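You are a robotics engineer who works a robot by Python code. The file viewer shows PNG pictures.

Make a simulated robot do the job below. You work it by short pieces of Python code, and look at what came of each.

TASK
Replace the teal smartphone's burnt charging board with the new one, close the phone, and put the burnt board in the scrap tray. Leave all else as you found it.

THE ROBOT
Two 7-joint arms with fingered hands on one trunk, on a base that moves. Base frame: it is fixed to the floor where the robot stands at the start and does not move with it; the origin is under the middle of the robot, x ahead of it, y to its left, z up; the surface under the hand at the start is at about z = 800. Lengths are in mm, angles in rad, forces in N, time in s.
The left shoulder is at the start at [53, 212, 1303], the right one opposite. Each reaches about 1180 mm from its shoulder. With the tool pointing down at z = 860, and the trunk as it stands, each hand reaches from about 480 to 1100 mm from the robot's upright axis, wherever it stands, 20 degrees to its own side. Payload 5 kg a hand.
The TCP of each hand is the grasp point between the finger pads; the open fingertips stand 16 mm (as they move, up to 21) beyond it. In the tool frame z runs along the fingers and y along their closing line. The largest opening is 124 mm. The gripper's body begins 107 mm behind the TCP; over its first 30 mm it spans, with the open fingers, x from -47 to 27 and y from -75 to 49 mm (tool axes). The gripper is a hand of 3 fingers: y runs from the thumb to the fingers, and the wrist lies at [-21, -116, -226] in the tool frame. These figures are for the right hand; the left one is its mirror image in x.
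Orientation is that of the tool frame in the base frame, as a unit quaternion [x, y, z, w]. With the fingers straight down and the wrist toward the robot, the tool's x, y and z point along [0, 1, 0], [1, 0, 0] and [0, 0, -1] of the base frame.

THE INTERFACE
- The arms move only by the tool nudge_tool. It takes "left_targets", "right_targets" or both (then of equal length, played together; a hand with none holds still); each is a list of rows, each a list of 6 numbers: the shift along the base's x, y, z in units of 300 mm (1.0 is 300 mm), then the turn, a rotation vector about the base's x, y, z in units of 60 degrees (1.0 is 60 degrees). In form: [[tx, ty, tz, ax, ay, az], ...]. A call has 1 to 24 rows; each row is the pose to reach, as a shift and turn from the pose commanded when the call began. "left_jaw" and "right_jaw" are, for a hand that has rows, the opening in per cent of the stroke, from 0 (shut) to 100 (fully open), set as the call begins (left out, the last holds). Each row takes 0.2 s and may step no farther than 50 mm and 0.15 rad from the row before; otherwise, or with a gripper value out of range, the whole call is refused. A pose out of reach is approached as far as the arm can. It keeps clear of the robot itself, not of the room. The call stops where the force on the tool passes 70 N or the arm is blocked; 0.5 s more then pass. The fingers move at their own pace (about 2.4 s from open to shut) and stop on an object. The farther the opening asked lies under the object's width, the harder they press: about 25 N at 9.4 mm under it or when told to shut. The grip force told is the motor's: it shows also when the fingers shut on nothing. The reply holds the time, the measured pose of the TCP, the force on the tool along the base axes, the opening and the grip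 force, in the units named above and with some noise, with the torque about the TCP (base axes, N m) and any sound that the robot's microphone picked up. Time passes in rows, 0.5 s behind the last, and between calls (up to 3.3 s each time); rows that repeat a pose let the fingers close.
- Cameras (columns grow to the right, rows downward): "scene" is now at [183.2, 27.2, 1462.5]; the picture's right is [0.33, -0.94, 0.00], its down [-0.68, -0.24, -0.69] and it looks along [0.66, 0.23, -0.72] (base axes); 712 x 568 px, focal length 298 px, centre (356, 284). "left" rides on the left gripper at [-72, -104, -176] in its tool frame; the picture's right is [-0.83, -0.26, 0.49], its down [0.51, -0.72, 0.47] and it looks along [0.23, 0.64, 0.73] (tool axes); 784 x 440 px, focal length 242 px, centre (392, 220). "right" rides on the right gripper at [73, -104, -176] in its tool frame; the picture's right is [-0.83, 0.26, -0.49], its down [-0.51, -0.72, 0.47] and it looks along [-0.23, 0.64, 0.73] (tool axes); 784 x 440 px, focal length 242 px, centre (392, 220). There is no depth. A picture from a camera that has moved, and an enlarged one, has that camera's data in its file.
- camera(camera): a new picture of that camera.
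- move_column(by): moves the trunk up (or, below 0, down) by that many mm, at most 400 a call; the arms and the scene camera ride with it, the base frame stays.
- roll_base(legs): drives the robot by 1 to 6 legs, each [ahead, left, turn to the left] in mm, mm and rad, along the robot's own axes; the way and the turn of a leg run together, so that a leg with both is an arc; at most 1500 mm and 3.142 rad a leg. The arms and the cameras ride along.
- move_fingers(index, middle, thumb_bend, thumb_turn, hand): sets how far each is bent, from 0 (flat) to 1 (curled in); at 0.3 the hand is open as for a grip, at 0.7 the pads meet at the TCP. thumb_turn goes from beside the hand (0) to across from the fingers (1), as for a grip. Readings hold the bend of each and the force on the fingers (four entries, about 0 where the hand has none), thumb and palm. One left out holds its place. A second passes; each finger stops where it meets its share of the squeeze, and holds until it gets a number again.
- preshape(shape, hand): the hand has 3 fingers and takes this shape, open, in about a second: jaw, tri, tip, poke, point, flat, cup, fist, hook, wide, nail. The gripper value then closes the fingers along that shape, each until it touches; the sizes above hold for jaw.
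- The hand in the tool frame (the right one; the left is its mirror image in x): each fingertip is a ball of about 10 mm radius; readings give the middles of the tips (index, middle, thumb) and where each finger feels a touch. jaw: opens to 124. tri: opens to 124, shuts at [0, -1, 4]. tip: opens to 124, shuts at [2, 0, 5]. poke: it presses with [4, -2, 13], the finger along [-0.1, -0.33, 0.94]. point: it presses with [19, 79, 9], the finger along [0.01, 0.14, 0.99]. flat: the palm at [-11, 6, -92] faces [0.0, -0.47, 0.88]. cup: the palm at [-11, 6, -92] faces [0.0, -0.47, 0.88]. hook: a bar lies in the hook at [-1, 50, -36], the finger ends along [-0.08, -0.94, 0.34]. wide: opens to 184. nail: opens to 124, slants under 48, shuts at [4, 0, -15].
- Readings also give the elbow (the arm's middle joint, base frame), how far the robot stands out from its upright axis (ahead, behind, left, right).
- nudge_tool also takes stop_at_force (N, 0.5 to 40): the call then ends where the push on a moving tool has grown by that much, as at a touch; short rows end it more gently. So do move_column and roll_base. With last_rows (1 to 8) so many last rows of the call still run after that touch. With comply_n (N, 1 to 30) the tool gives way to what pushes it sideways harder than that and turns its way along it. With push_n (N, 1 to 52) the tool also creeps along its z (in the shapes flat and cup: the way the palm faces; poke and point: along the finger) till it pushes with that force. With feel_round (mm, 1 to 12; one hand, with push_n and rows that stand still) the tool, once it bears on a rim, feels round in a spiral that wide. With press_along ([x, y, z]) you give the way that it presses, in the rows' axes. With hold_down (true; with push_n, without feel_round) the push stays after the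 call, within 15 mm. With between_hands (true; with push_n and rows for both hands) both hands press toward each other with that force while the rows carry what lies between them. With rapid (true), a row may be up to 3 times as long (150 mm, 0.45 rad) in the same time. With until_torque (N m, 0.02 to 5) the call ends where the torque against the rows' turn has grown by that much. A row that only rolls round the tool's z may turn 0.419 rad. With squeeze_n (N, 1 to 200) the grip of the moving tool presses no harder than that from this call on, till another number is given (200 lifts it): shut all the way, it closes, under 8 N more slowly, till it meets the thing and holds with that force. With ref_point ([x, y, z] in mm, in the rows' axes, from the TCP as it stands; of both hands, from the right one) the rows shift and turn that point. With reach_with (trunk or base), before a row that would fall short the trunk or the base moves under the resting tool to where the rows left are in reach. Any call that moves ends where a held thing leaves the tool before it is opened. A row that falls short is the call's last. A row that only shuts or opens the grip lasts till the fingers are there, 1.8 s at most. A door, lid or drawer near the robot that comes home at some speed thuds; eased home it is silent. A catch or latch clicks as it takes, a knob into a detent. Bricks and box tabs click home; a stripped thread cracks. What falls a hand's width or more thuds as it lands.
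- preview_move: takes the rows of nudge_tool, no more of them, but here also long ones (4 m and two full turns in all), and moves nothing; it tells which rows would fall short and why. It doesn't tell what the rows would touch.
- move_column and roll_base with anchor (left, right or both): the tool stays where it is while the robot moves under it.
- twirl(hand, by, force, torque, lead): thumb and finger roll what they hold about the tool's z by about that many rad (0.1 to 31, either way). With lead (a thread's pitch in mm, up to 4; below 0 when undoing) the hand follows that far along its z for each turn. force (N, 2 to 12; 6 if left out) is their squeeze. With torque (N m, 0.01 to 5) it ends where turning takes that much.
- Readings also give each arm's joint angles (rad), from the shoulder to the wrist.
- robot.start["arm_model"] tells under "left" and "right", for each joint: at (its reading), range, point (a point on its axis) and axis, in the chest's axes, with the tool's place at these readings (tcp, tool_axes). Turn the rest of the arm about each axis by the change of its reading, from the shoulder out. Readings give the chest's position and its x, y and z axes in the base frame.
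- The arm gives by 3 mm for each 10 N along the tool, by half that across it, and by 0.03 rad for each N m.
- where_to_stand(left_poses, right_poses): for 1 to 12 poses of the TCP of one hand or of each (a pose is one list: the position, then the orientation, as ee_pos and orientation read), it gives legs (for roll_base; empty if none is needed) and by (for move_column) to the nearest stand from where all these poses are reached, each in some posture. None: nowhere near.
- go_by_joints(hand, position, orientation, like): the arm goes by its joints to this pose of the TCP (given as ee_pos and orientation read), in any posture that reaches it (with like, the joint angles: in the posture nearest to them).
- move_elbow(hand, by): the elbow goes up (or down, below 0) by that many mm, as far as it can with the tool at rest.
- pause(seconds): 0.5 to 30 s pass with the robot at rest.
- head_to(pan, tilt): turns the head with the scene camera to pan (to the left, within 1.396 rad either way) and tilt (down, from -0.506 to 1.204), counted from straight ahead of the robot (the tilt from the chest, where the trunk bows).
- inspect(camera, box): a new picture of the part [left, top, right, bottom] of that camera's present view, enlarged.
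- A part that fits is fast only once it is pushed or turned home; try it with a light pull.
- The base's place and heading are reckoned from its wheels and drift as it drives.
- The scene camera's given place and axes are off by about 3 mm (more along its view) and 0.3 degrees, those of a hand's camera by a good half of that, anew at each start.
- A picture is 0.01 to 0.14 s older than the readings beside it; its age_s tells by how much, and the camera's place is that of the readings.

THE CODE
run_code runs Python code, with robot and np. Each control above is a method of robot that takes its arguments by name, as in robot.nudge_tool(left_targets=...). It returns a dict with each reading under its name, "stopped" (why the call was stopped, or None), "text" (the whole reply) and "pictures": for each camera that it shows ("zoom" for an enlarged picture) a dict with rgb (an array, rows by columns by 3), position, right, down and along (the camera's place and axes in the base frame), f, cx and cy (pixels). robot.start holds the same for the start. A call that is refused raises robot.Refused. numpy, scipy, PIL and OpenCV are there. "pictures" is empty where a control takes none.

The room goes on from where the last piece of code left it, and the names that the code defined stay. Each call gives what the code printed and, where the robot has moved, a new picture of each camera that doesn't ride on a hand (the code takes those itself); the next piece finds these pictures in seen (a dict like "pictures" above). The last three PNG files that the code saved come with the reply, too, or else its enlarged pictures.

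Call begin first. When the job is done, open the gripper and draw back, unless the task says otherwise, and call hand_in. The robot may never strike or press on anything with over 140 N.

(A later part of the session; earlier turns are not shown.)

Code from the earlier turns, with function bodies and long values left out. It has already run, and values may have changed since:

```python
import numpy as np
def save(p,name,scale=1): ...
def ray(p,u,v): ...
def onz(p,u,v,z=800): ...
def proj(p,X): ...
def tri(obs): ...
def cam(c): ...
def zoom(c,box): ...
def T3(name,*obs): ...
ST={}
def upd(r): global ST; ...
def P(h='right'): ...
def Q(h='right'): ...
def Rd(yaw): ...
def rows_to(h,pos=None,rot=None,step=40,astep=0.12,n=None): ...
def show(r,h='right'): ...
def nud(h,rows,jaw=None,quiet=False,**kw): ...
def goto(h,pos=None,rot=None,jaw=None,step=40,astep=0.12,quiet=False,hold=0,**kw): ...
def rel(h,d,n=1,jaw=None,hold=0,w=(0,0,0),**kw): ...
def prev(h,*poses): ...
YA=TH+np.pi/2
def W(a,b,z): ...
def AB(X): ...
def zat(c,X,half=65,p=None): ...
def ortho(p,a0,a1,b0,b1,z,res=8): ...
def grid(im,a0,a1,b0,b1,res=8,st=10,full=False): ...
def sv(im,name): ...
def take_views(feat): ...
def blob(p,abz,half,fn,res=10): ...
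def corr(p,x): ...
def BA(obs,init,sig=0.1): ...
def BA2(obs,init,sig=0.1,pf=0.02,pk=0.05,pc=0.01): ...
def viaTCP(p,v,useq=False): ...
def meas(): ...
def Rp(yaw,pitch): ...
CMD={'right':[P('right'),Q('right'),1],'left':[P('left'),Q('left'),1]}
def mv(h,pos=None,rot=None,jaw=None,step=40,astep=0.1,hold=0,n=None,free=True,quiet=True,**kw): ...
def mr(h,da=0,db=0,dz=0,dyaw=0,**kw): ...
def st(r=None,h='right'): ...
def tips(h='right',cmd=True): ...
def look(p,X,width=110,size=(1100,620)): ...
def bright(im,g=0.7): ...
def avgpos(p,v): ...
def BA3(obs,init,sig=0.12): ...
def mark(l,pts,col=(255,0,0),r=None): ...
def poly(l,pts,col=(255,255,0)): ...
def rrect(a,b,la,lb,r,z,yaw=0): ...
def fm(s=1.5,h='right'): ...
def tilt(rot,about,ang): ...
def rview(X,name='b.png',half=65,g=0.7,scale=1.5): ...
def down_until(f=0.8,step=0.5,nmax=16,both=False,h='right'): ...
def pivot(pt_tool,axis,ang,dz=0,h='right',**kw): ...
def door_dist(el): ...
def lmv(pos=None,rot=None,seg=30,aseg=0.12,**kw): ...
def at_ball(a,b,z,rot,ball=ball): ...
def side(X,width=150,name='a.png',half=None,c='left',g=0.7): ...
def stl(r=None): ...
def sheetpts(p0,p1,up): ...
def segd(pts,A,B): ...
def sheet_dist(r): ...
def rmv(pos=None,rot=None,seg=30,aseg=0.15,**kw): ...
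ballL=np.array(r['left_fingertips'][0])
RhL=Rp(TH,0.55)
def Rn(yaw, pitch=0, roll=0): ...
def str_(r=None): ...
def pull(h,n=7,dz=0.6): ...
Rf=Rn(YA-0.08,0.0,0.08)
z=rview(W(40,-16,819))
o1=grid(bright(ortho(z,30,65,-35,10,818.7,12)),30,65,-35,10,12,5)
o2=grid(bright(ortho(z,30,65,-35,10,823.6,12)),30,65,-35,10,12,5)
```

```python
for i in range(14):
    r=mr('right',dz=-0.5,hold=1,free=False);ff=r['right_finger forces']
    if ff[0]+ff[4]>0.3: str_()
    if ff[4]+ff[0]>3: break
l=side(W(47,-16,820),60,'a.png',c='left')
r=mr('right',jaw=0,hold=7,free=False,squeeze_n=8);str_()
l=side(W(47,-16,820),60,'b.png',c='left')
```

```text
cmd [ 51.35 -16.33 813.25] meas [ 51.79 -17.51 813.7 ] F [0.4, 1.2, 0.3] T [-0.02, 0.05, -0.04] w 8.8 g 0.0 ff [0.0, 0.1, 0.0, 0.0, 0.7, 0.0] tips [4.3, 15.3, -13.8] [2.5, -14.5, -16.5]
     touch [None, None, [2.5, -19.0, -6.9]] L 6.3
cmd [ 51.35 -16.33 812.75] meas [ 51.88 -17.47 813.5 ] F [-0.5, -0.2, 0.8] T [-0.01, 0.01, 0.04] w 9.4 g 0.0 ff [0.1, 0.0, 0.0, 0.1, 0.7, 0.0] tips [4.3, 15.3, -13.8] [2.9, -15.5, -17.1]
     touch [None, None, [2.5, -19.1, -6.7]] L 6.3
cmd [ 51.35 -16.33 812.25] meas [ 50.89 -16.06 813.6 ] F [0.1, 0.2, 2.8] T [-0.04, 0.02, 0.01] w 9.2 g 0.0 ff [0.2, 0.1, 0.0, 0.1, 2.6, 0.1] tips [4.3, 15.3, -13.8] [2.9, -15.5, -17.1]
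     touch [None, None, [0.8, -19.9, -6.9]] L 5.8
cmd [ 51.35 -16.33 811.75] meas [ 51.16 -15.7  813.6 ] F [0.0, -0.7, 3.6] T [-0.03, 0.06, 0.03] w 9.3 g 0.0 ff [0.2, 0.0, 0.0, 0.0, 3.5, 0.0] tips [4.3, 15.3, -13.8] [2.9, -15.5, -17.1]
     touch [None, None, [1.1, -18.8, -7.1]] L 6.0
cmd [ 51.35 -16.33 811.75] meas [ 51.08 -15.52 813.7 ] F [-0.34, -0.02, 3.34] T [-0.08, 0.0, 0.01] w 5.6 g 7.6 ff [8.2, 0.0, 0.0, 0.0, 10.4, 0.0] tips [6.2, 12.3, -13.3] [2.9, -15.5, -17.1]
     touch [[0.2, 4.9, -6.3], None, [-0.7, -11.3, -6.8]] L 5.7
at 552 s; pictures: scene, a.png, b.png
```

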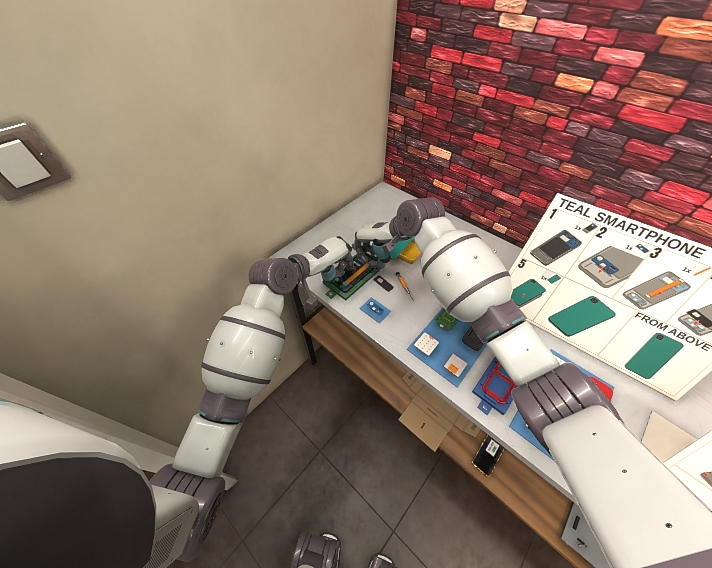

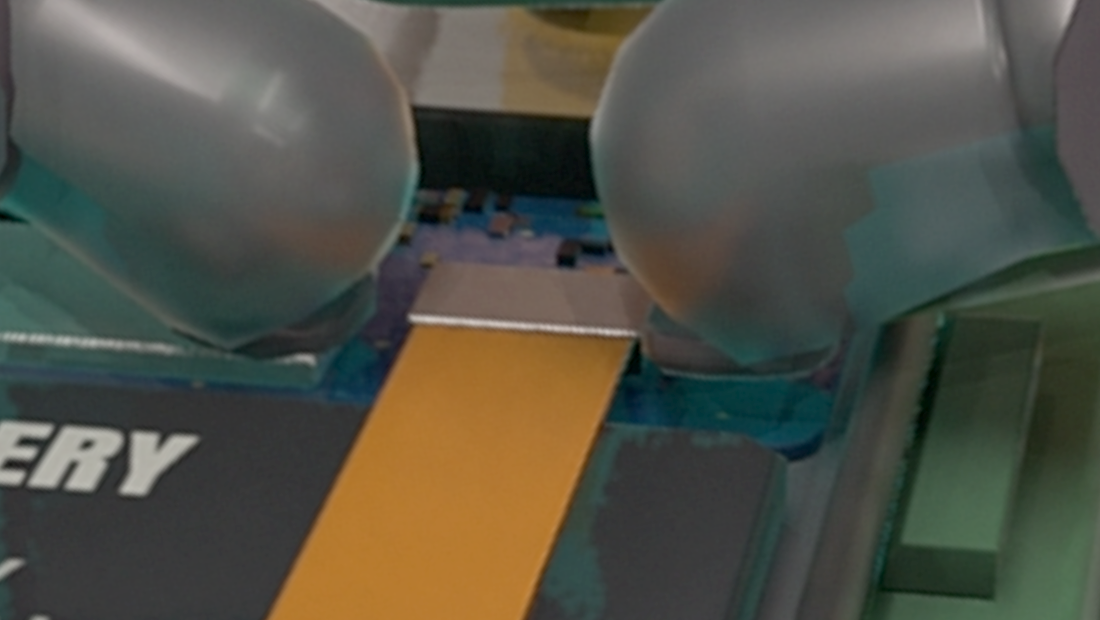

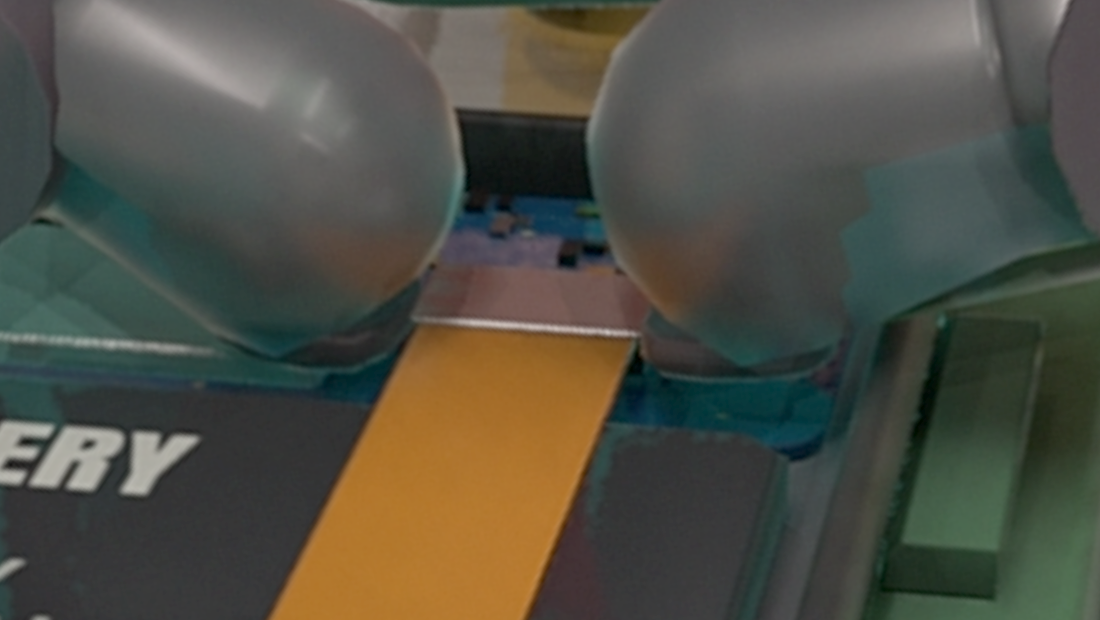

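```python
import inspect as _i
str_();stl()
r=pull('right',8,0.6)
print(r['text'])
side(W(47,-16,820),60,c='left');rview(W(47,-16,820))
```

```text
cmd [ 51.35 -16.33 811.75] meas [ 51.08 -15.52 813.7 ] F [-0.34, -0.02, 3.34] T [-0.08, 0.0, 0.01] w 5.6 g 7.6 ff [8.2, 0.0, 0.0, 0.0, 10.4, 0.0] tips [6.2, 12.3, -13.3] [2.9, -15.5, -17.1]
     touch [[0.2, 4.9, -6.3], None, [-0.7, -11.3, -6.8]] L 5.7
cmd [ -5.47  15.39 825.4 ] meas [ -5.56  14.63 827.2 ] F [0.68, -0.11, 5.82] T [-0.01, -0.02, 0.02] w 0.0 g 0.0 ff [5.7, 0.0, 0.0, 0.0, 0.1, 0.1] tips [-3.4, 0.8, 4.0] [-8.7, -4.9, -50.1]
     touch [[-3.8, -2.2, 10.1], None, None] R 8.2
cmd [ 51.35 -16.33 812.35] meas [ 50.94 -15.7  813.8 ] F [0.5, -0.28, 2.12] T [-0.05, 0.03, -0.02] w 5.6 g 7.9 ff [8.2, 0.1, 0.0, 0.0, 9.2, 0.0] tips [6.2, 12.3, -13.3] [2.9, -15.5, -17.1]
     touch [[0.3, 5.5, -6.2], None, [-1.6, -10.1, -5.9]] L 5.9
cmd [ 51.35 -16.33 812.95] meas [ 50.94 -15.7  813.8 ] F [0.96, -0.1, 2.12] T [-0.04, 0.04, 0.0] w 5.6 g 8.4 ff [8.3, 0.0, 0.0, 0.0, 9.3, 0.1] tips [6.2, 12.3, -13.3] [2.9, -15.5, -17.1]
     touch [[0.0, 4.6, -6.6], None, [-0.3, -9.8, -6.0]] L 6.0
cmd [ 51.35 -16.33 813.55] meas [ 50.94 -15.7  813.8 ] F [1.54, 0.27, 2.2] T [-0.03, 0.01, 0.05] w 5.6 g 8.7 ff [8.4, 0.0, 0.0, 0.0, 9.5, 0.0] tips [6.2, 12.3, -13.3] [2.9, -15.5, -17.1]
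     touch [[-0.6, 5.7, -6.6], None, [-1.0, -10.3, -6.5]] L 6.1
cmd [ 51.35 -16.33 814.15] meas [ 50.97 -16.24 814.1 ] F [0.68, 1.41, 0.32] T [-0.02, -0.03, 0.04] w 5.2 g 7.6 ff [9.2, 0.0, 0.1, 0.1, 7.3, 0.1] tips [6.2, 12.3, -13.3] [2.3, -14.5, -15.6]
     touch [[-0.2, 4.8, -6.7], None, [-2.0, -7.9, -6.4]] L 6.0
cmd [ 51.35 -16.33 814.75] meas [ 51.06 -16.19 814.1 ] F [0.11, 2.11, -1.0] T [-0.02, 0.02, 0.0] w 5.2 g 8.0 ff [9.2, 0.0, 0.1, 0.0, 7.1, 0.0] tips [6.2, 12.3, -13.3] [2.3, -14.5, -15.6]
     touch [[-0.1, 5.2, -5.9], None, [-1.4, -7.7, -5.7]] L 6.0
   >> heard: pop
cmd [ 51.35 -16.33 815.35] meas [ 50.37 -17.07 815.5 ] F [-0.15, -0.26, 0.2] T [0.02, -0.03, 0.05] w 5.0 g 8.2 ff [8.0, 0.0, 0.0, 0.1, 7.2, 0.0] tips [6.2, 12.3, -13.3] [2.3, -14.5, -15.6]
     touch [[1.2, 5.1, -5.6], None, [-2.1, -8.7, -6.8]] L 6.1
time: 555.8
left_ee_pos: [817.4, 250.5, 827.1]
left_orientation: [0.812, 0.516, 0.145, 0.229]
left_wrist_force: [-0.6, 0.6, 6.2]
left_mean force: [0.6, 0.31, 5.95]
left_ft_torque: [-0.03, -0.02, 0.02]
left_gripper_width: 0.0
left_grasp_force: 0.0
left_shape: poke
left_bend: [0.71, 0.93, 1.0, 1.0]
left_finger forces: [6.1, 0.1, 0.1, 0.1, 0.1, 0.0]
left_fingertips: [[-3.4, 0.8, 4.0], [13.5, -4.7, -57.1], [-8.7, -4.9, -50.1]]
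left_touch: [[-4.4, -2.6, 10.4], -, -]
left_joint angles: [0.396, 0.208, 0.073, 1.885, 0.778, -0.853, -0.564]
left_elbow: [204.4, 352.5, 835.0]
right_ee_pos: [854.3, 198.1, 815.5]
right_orientation: [0.258, 0.965, 0.011, -0.038]
right_wrist_force: [-0.1, -0.2, 0.2]
right_mean force: [-0.15, -0.26, 0.2]
right_ft_torque: [0.02, -0.03, 0.05]
right_gripper_width: 5.0
right_grasp_force: 8.2
right_shape: nail
right_bend: [0.74, 1.0, 0.5, 1.0]
right_finger forces: [8.0, 0.0, 0.0, 0.1, 7.2, 0.0]
right_fingertips: [[6.2, 12.3, -13.3], [-11.6, -2.5, -71.3], [2.3, -14.5, -15.6]]
right_touch: [[1.2, 5.1, -5.6], -, [-2.1, -8.7, -6.8]]
right_joint angles: [1.127, 0.138, -0.84, 1.323, 0.887, -1.169, -0.278]
right_elbow: [501.5, -211.4, 975.3]
right joints allow a turn about the tool's z of: [2.443, -1.396]
trunk travel left (down, up): [-492.0, 72.0]
robot x, y, heading: [103.1, 38.3, -0.0]
stands out: [815.0, 260.0, 421.0, 344.0]
chest position: [133.7, 37.9, 1311.6]
chest axes: [[0.9357, 0.0013, -0.3529], [-0.0014, 1.0, 0.0002], [0.3529, 0.0003, 0.9357]]
head pan, tilt: [0.3, 0.901]
heard: pop
stops so far: 1
at 556 s; pictures: scene, a.png, b.png
```

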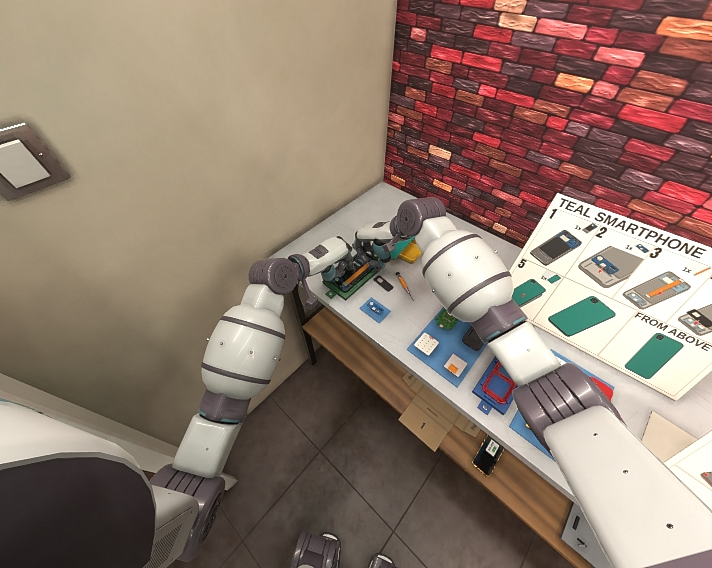

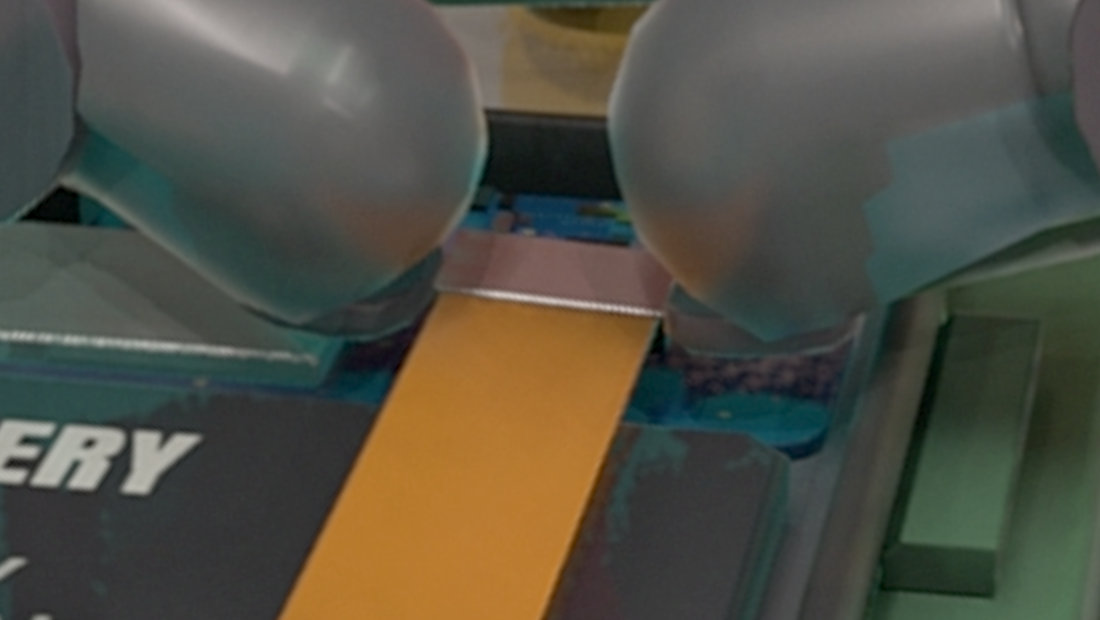

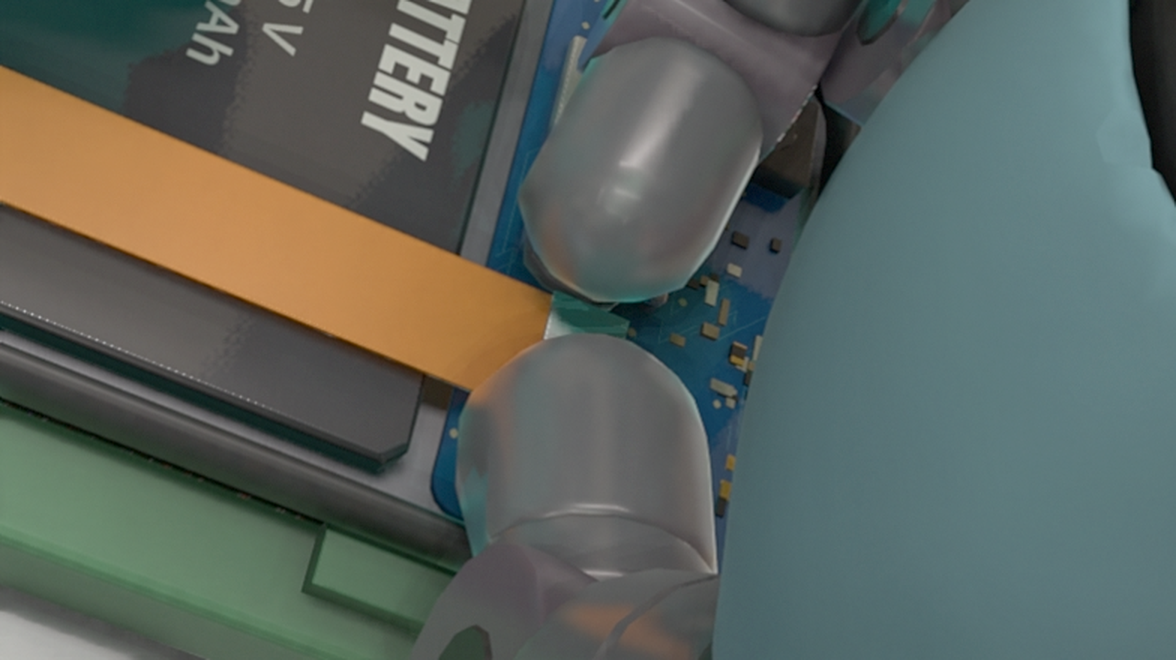

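```python
pop_pose=[CMD['right'][0].copy(),CMD['right'][1]]
print(AB(pop_pose[0]))
for i in range(4):
    r=mr('right',dz=1.0,hold=2,free=False);str_()
    if r['stopped']: CMD['left']=[P('left'),Q('left'),0];break
side(W(47,-16,822),60,c='left');rview(W(-45,-16,820),half=90)
save(cam('right'),'c.png')
```

```text
[ 51.35 -16.33 815.35]
cmd [ 51.35 -16.33 816.35] meas [ 51.2  -15.79 816.3 ] F [-0.12, -0.04, 0.55] T [-0.03, -0.02, 0.02] w 4.9 g 8.3 ff [8.4, 0.1, 0.0, 0.1, 7.3, 0.0] tips [6.2, 12.3, -13.3] [2.4, -15.0, -16.0]
     touch [[0.0, 4.8, -6.0], None, [-1.8, -8.5, -7.0]] L 6.1
cmd [ 51.35 -16.33 817.35] meas [ 50.36 -17.52 817.1 ] F [-0.06, -0.2, -0.41] T [-0.02, -0.01, 0.0] w 4.9 g 7.9 ff [8.0, 0.0, 0.0, 0.0, 7.6, 0.0] tips [6.2, 12.3, -13.3] [2.4, -15.0, -16.0]
     touch [[0.0, 5.1, -6.7], None, [-0.5, -7.3, -6.5]] L 6.2
cmd [ 51.35 -16.33 818.35] meas [ 50.45 -17.48 817.1 ] F [-0.28, 0.03, 0.03] T [0.0, 0.0, 0.0] w 4.9 g 8.4 ff [7.9, 0.0, 0.0, 0.1, 7.5, 0.0] tips [6.2, 12.3, -13.3] [2.4, -15.0, -16.0]
     touch [[-0.3, 5.4, -6.3], None, [-0.9, -7.5, -6.3]] L 6.9
cmd [ 51.35 -16.33 819.35] meas [ 50.89 -17.71 818.7 ] F [0.0, -0.23, 0.05] T [0.01, 0.0, 0.03] w 4.9 g 8.1 ff [7.9, 0.1, 0.1, 0.0, 7.6, 0.0] tips [6.2, 12.3, -13.3] [2.4, -15.0, -16.0]
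     touch [[0.0, 5.1, -5.8], None, [-1.1, -7.4, -6.3]] L 6.7
at 559 s; pictures: scene, a.png, b.png, c.png
```

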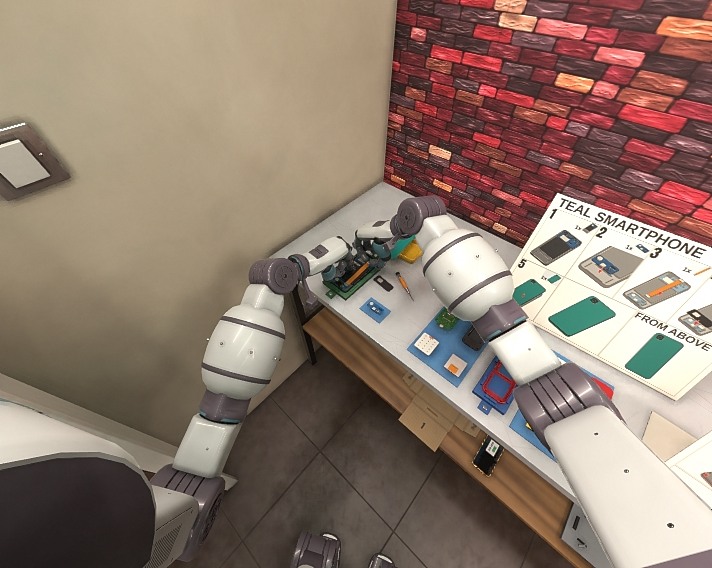

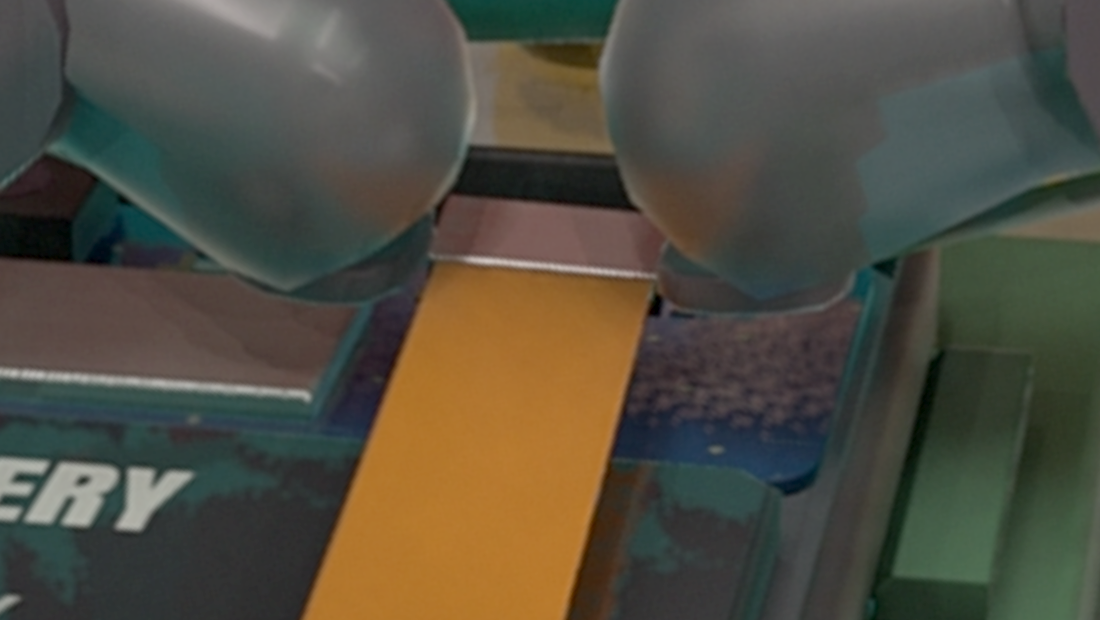

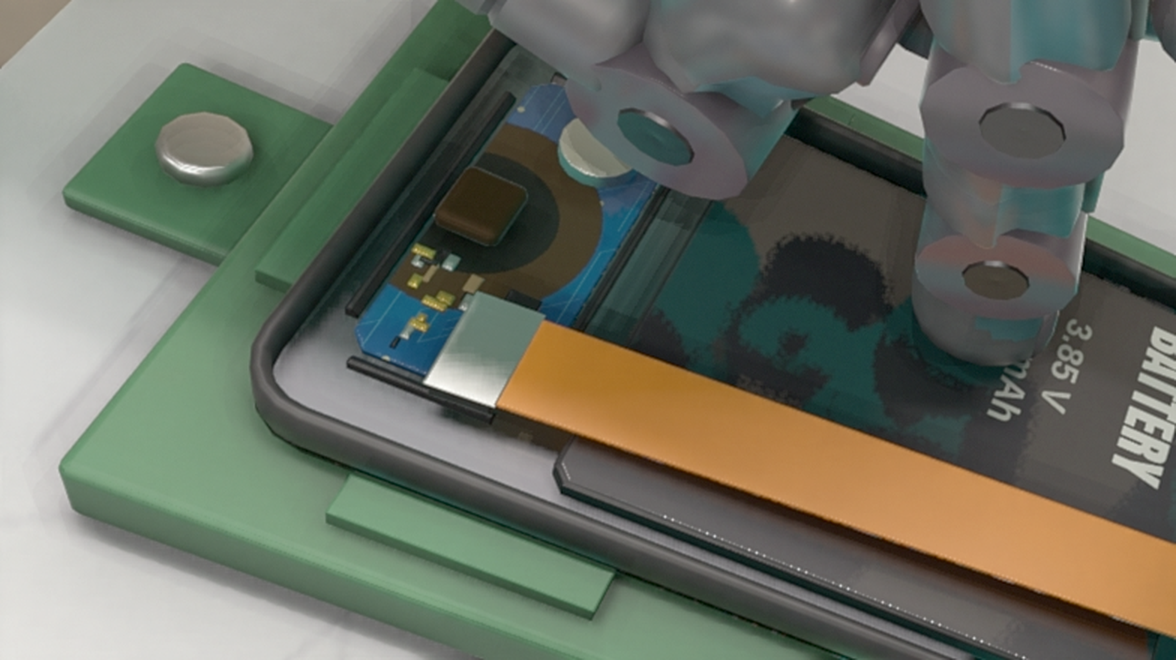

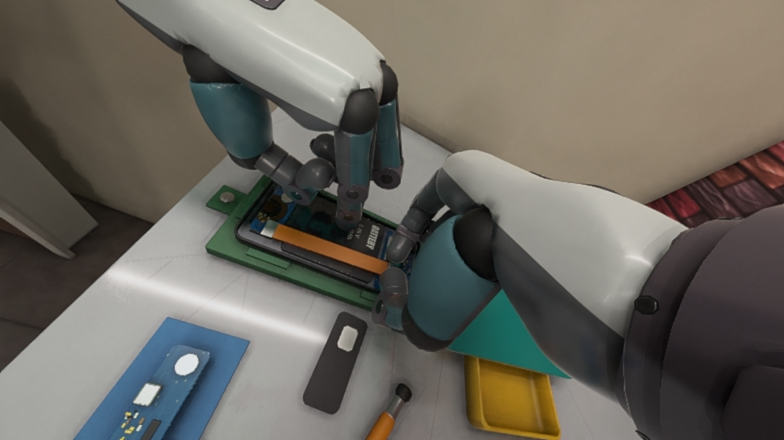

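```python
p0=cam('right');box=None
u,v=proj(p0,W(-10,-17,823));box=[u-90,v-50,u+90,v+51]
z0=zoom('right',box)
for i in range(3):
    r=mr('right',dz=1.5,hold=1,free=False);str_()
    if r['stopped']: CMD['left']=[P('left'),Q('left'),0];break
z1=zoom('right',box)
sv(np.vstack([bright(z0['rgb'],.7),bright(z1['rgb'],.7)]),'a.png')
side(W(0,-16,825),140,name='b.png',c='left')
```

```text
cmd [ 51.35 -16.33 820.85] meas [ 51.93 -17.11 821.1 ] F [0.1, -0.5, 0.9] T [0.03, 0.02, 0.02] w 4.9 g 8.2 ff [7.9, 0.0, 0.0, 0.0, 7.7, 0.1] tips [6.2, 12.3, -13.3] [2.4, -15.0, -16.0]
     touch [[0.1, 4.9, -6.3], None, [-0.4, -8.3, -5.8]] L 7.0
cmd [ 51.35 -16.33 822.35] meas [ 50.34 -16.53 821.5 ] F [0.5, 0.6, 0.7] T [0.01, -0.01, 0.02] w 4.9 g 8.3 ff [7.8, 0.1, 0.0, 0.0, 7.7, 0.0] tips [6.2, 12.3, -13.3] [2.4, -15.0, -16.0]
     touch [[-0.3, 5.7, -5.8], None, [-0.7, -7.9, -5.4]] L 10.7
cmd [ 51.35 -16.33 823.85] meas [ 50.87 -16.73 825.7 ] F [-0.8, -0.7, -0.2] T [0.0, -0.01, 0.0] w 4.9 g 8.0 ff [7.9, 0.0, 0.0, 0.1, 7.6, 0.1] tips [6.2, 12.3, -13.3] [2.4, -15.0, -16.0]
     touch [[-0.7, 5.8, -6.0], None, [-1.0, -8.2, -5.5]] L 10.7
at 562 s; pictures: scene, a.png, b.png
```

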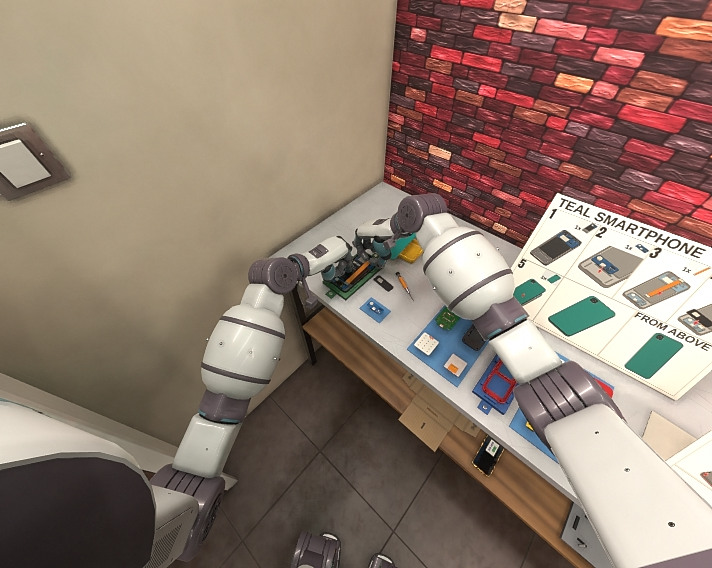

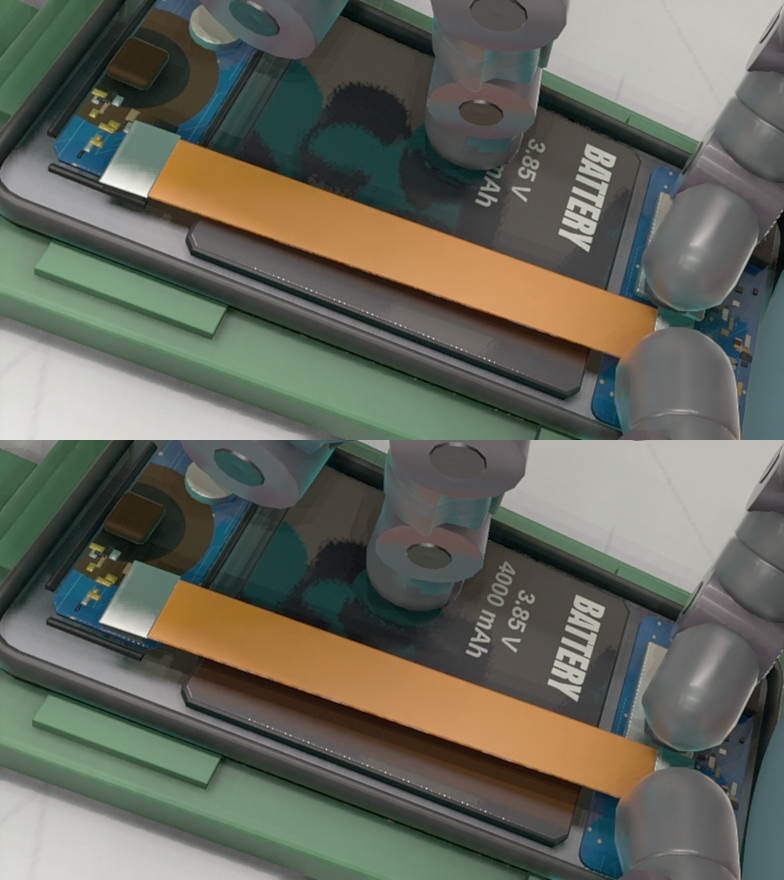

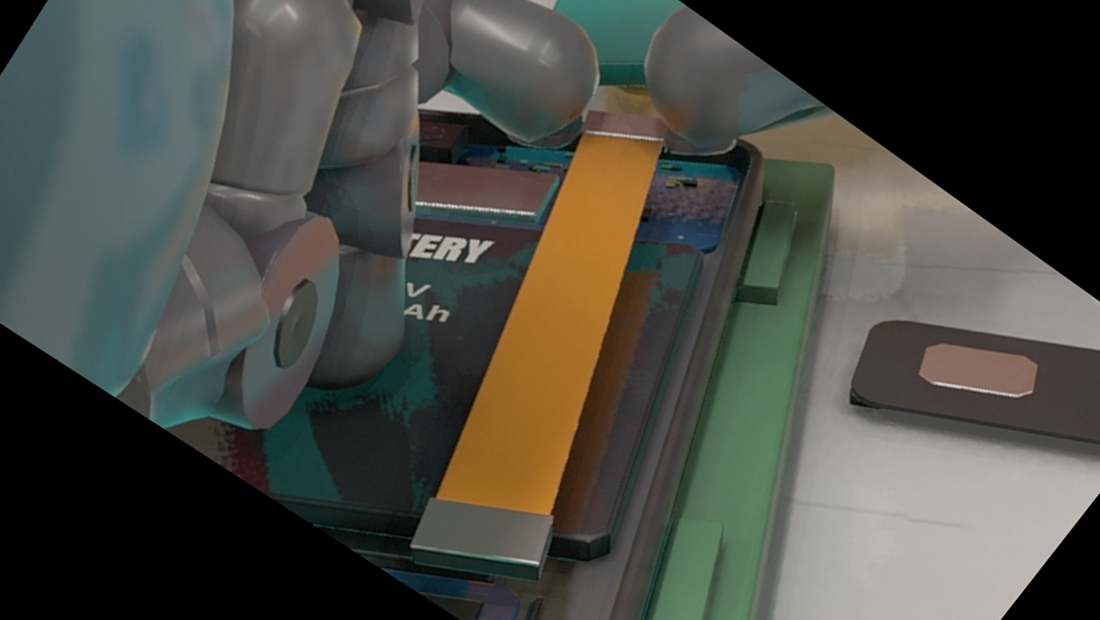

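```python
stl();print(ST['text'])
CMD['left']=[P('left'),Q('left'),0]
r=mr('left',dz=15,db=3,hold=1);stl()
print(AB(P('right')))
```

```text
cmd [ -5.47  15.39 825.4 ] meas [ -6.12  13.7  831.  ] F [-1.3, -1.7, 10.6] T [-0.13, 0.02, -0.03] w 0.0 g 0.0 ff [10.7, 0.1, 0.0, 0.0, 0.0, 0.0] tips [-7.4, -7.4, 0.7] [-8.0, -4.9, -49.5]
     touch [[-8.5, -4.9, 11.4], None, None] R 7.9
time: 562.4
left_ee_pos: [816.3, 250.0, 831.0]
left_orientation: [0.812, 0.516, 0.144, 0.231]
left_wrist_force: [-1.3, -1.7, 10.6]
left_ft_torque: [-0.13, 0.02, -0.03]
left_gripper_width: 0.0
left_grasp_force: 0.0
left_shape: poke
left_bend: [0.73, 0.93, 1.0, 1.0]
left_finger forces: [10.7, 0.1, 0.0, 0.0, 0.0, 0.0]
left_fingertips: [[-7.4, -7.4, 0.7], [13.5, -4.7, -57.1], [-8.0, -4.9, -49.5]]
left_touch: [[-8.5, -4.9, 11.4], -, -]
left_joint angles: [0.396, 0.206, 0.075, 1.89, 0.778, -0.857, -0.56]
left_elbow: [205.7, 349.9, 837.1]
right_ee_pos: [854.9, 198.2, 825.7]
right_orientation: [0.258, 0.965, 0.011, -0.038]
right_wrist_force: [-0.8, -0.7, -0.2]
right_ft_torque: [0.0, -0.01, 0.0]
right_gripper_width: 4.9
right_grasp_force: 8.0
right_shape: nail
right_bend: [0.74, 1.0, 0.5, 1.0]
right_finger forces: [7.9, 0.0, 0.0, 0.1, 7.6, 0.1]
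right_fingertips: [[6.2, 12.3, -13.3], [-11.6, -2.5, -71.3], [2.4, -15.0, -16.0]]
right_touch: [[-0.7, 5.8, -6.0], -, [-1.0, -8.2, -5.5]]
right_joint angles: [1.134, 0.14, -0.836, 1.332, 0.89, -1.183, -0.271]
right_elbow: [504.3, -207.7, 978.1]
right joints allow a turn about the tool's z of: [2.269, -1.396]
trunk travel left (down, up): [-492.0, 72.0]
robot x, y, heading: [103.1, 38.3, -0.0]
stands out: [815.0, 260.0, 421.0, 345.0]
chest position: [132.2, 38.4, 1311.5]
chest axes: [[0.9359, 0.0015, -0.3523], [-0.0015, 1.0, 0.0004], [0.3523, 0.0002, 0.9359]]
head pan, tilt: [0.3, 0.901]
stops so far: 1
cmd [ -6.81  18.46 841.9 ] meas [ -6.81  18.46 841.9 ] F [-0.2, -0.2, -0.4] T [0.05, -0.02, -0.02] w 0.0 g 0.1 ff [0.1, 0.0, 0.0, 0.0, 0.1, 0.0] tips [-4.8, 1.3, 4.5] [-8.0, -4.9, -49.5]
     touch None R 6.5
[ 51.6  -16.16 823.  ]
at 563 s; pictures: scene
```

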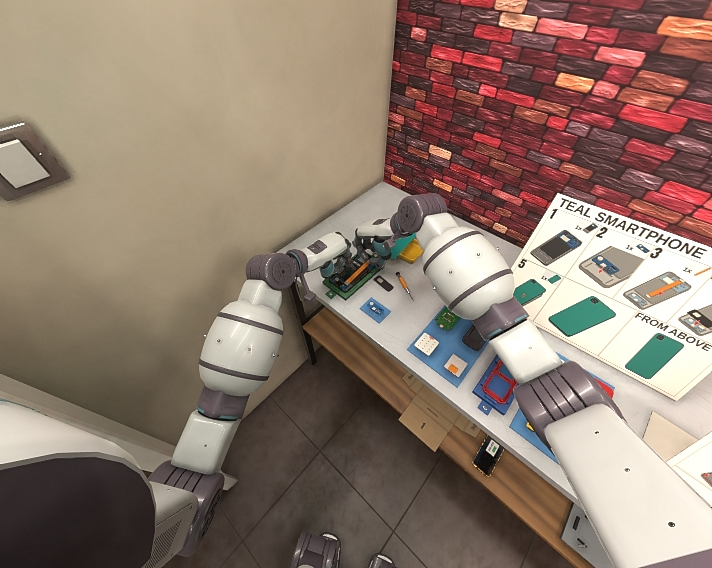

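```python
r=mr('right',dz=12,n=4,hold=1,free=True);str_()
r=lmv(W(-20,20,880));r=lmv(W(-130,40,905));stl();str_()
zF=zoom('right',box);pF=cam('right')
flex_hold=[CMD['right'][0].copy(),CMD['right'][1]]
sv(bright(zF['rgb'],.7),'a.png');save(cam('left'),'b.png');save(pF,'c.png')
```

```text
cmd [ 51.44 -16.48 835.72] meas [ 51.8  -17.06 835.2 ] F [-0.3, -1.0, -0.1] T [-0.01, -0.01, 0.02] w 4.4 g 8.0 ff [6.4, 0.1, 0.0, 0.1, 6.0, 0.1] tips [5.8, 12.0, -13.0] [2.4, -15.0, -16.0]
     touch [[0.2, 5.6, -6.2], None, [-0.8, -7.0, -6.4]] L 0.1
elbow [-601.94 -141.79  844.5 ] 203
elbow [-697.04 -130.2   852.  ] 185
cmd [-129.77   39.88  905.13] meas [-128.4    39.14  905.9 ] F [0.4, -0.1, 0.1] T [-0.01, -0.04, -0.01] w 0.0 g 0.1 ff [0.0, 0.1, 0.0, 0.0, 0.1, 0.0] tips [-4.9, 0.7, 3.7] [-8.0, -4.9, -49.5]
     touch None R 7.1
cmd [ 51.44 -16.48 835.72] meas [ 51.49 -17.1  835.1 ] F [-1.0, -0.5, -0.9] T [-0.01, -0.03, -0.03] w 4.5 g 8.0 ff [7.1, 0.0, 0.1, 0.0, 7.1, 0.0] tips [5.8, 12.0, -13.0] [3.5, -15.0, -15.5]
     touch [[-0.5, 4.1, -6.0], None, [-2.4, -6.4, -6.0]] L 0.0
at 571 s; pictures: scene, a.png, b.png, c.png
```

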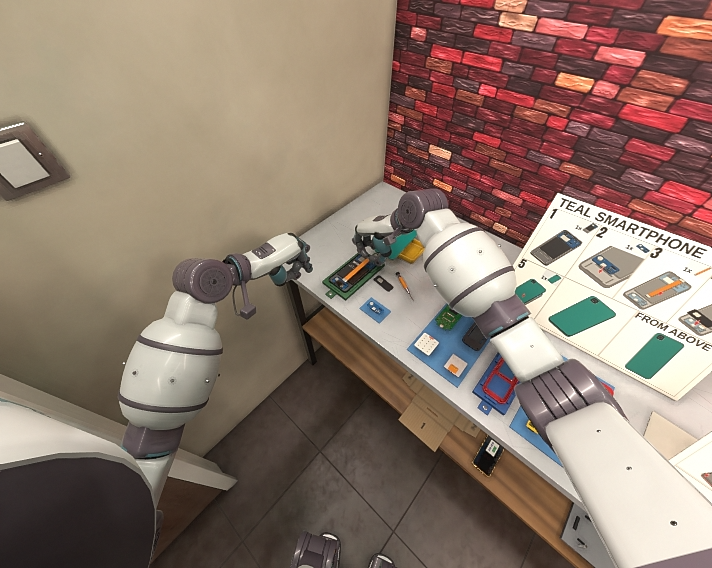

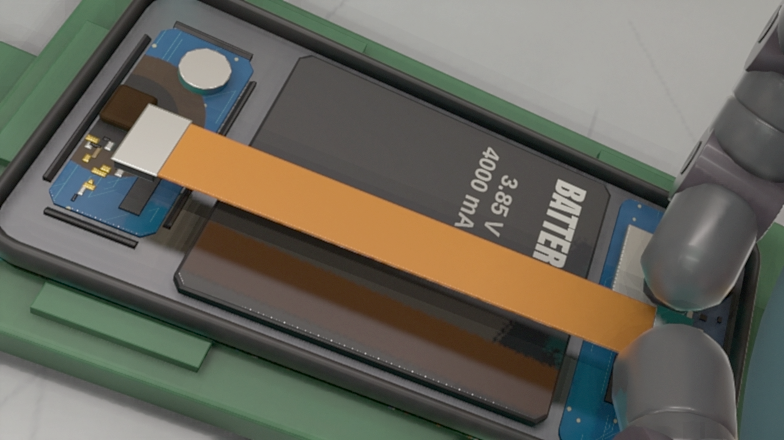

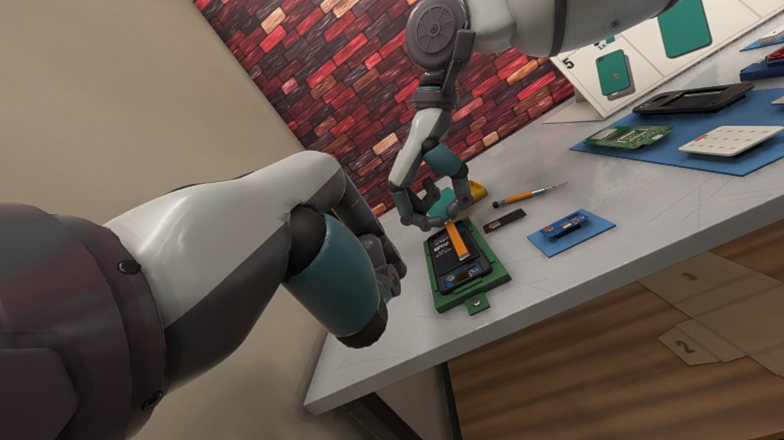

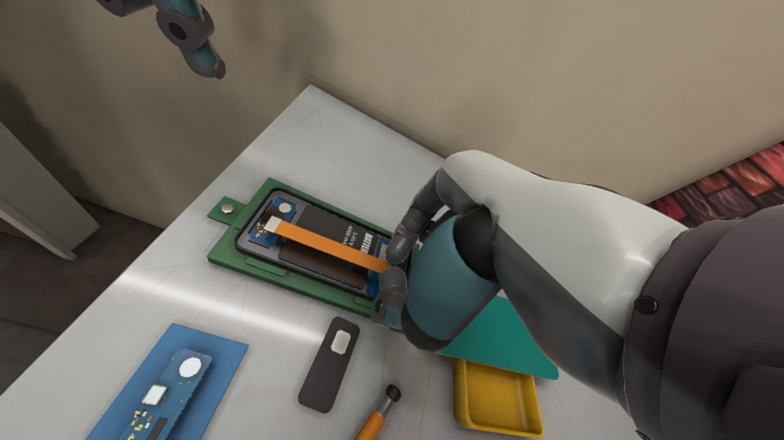

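```python
r=mv('right',W(51.4,40,836),step=8,hold=1);str_()
pE=cam('right');zE2=zat('right',W(-55,-2,816),65);zE3=zat('right',W(30,-10,816),65)
r=mv('right',W(51.4,105,836),step=8,hold=1);str_();print(AB(r['right_elbow']))
sv(np.vstack([bright(zE2['rgb'],.7),bright(zE3['rgb'],.7)]),'a.png');save(cam('left'),'b.png');save(cam('right'),'c.png')
```

```text
cmd [ 51.22  39.9  836.  ] meas [ 50.32  39.38 836.  ] F [0.0, 0.3, 0.1] T [0.0, -0.02, -0.01] w 4.5 g 7.8 ff [7.3, 0.1, 0.0, 0.0, 7.1, 0.0] tips [5.8, 12.0, -13.0] [3.5, -15.0, -15.5]
     touch [[0.6, 5.2, -6.1], None, [-1.5, -7.3, -6.2]] L 0.1
cmd [ 51.34 105.09 835.8 ] meas [ 50.95 105.66 834.6 ] F [-0.9, -0.3, 0.2] T [0.03, -0.02, -0.01] w 5.0 g 7.9 ff [7.0, 0.0, 0.0, 0.0, 6.6, 0.1] tips [5.9, 11.6, -14.3] [1.5, -15.0, -17.5]
     touch [[0.1, 5.0, -5.7], None, [-1.0, -7.2, -6.3]] L 0.0
[ -81.41 -425.51 1059.7 ]
at 575 s; pictures: scene, a.png, b.png, c.png
```

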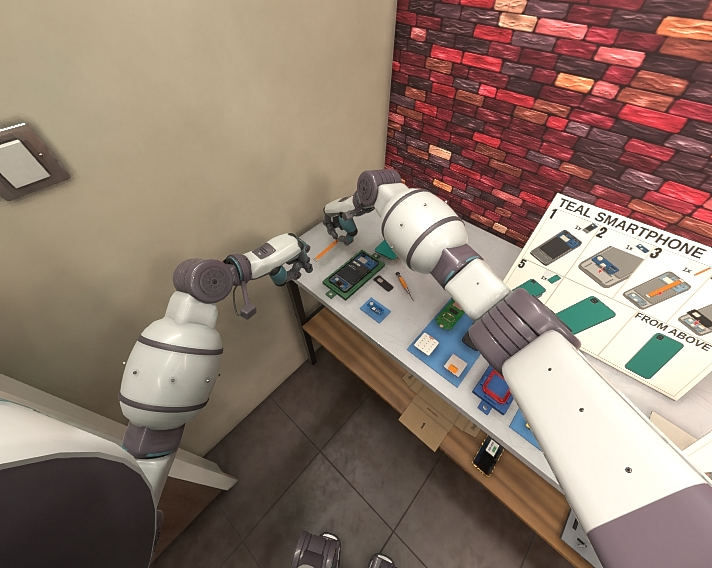

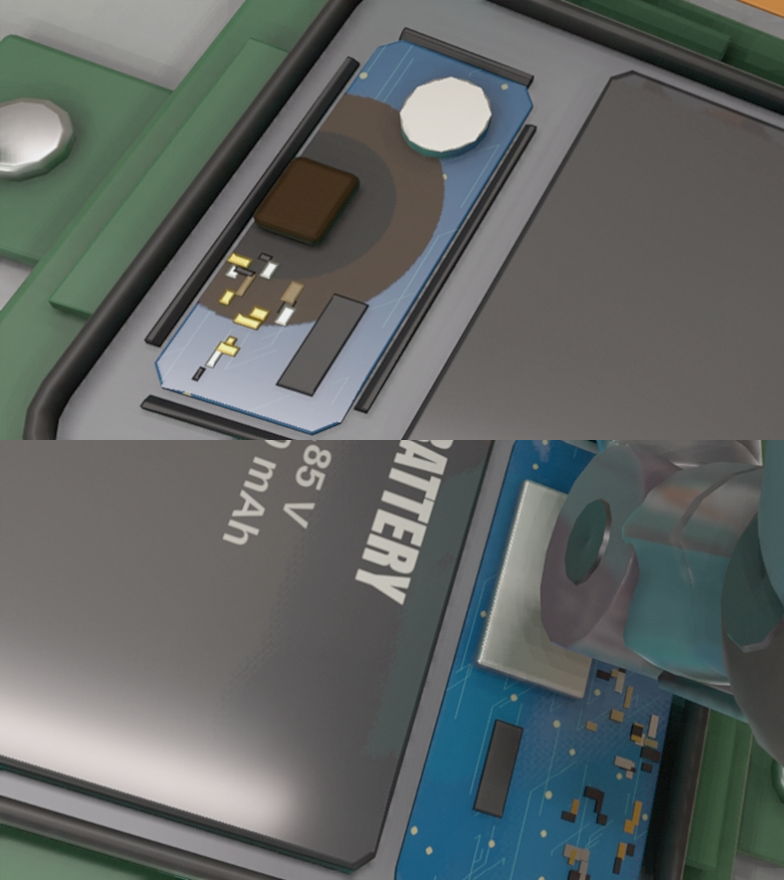

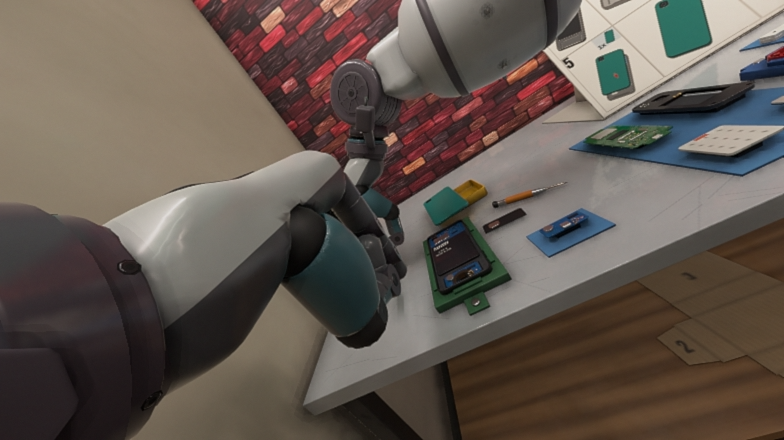

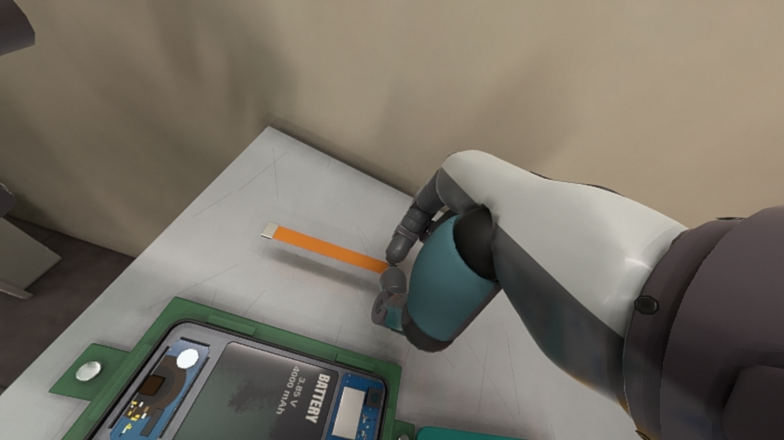

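```python
zP=zat('right',W(-55,-2,816),65);pP=cam('right')
r=mv('right',W(51.3,105,806),step=5,hold=1);str_()
z2=zoom('right',box)
sv(np.vstack([bright(z0['rgb'],.7),bright(z2['rgb'],.7)]),'a.png')
o=ortho(zP,-78,-38,-32,30,815.3,14);sv(grid(bright(o,.7),-78,-38,-32,30,14,5),'b.png')
```

```text
cmd [ 51.42 105.05 805.91] meas [ 52.28 105.41 805.3 ] F [-0.5, -0.5, -0.5] T [0.01, -0.02, -0.03] w 5.0 g 8.0 ff [6.7, 0.0, 0.0, 0.0, 6.6, 0.0] tips [5.9, 11.6, -14.3] [1.5, -15.0, -17.5]
     touch [[0.1, 5.3, -5.7], None, [-0.8, -8.5, -6.4]] L 0.1
at 577 s; pictures: scene, a.png, b.png
```

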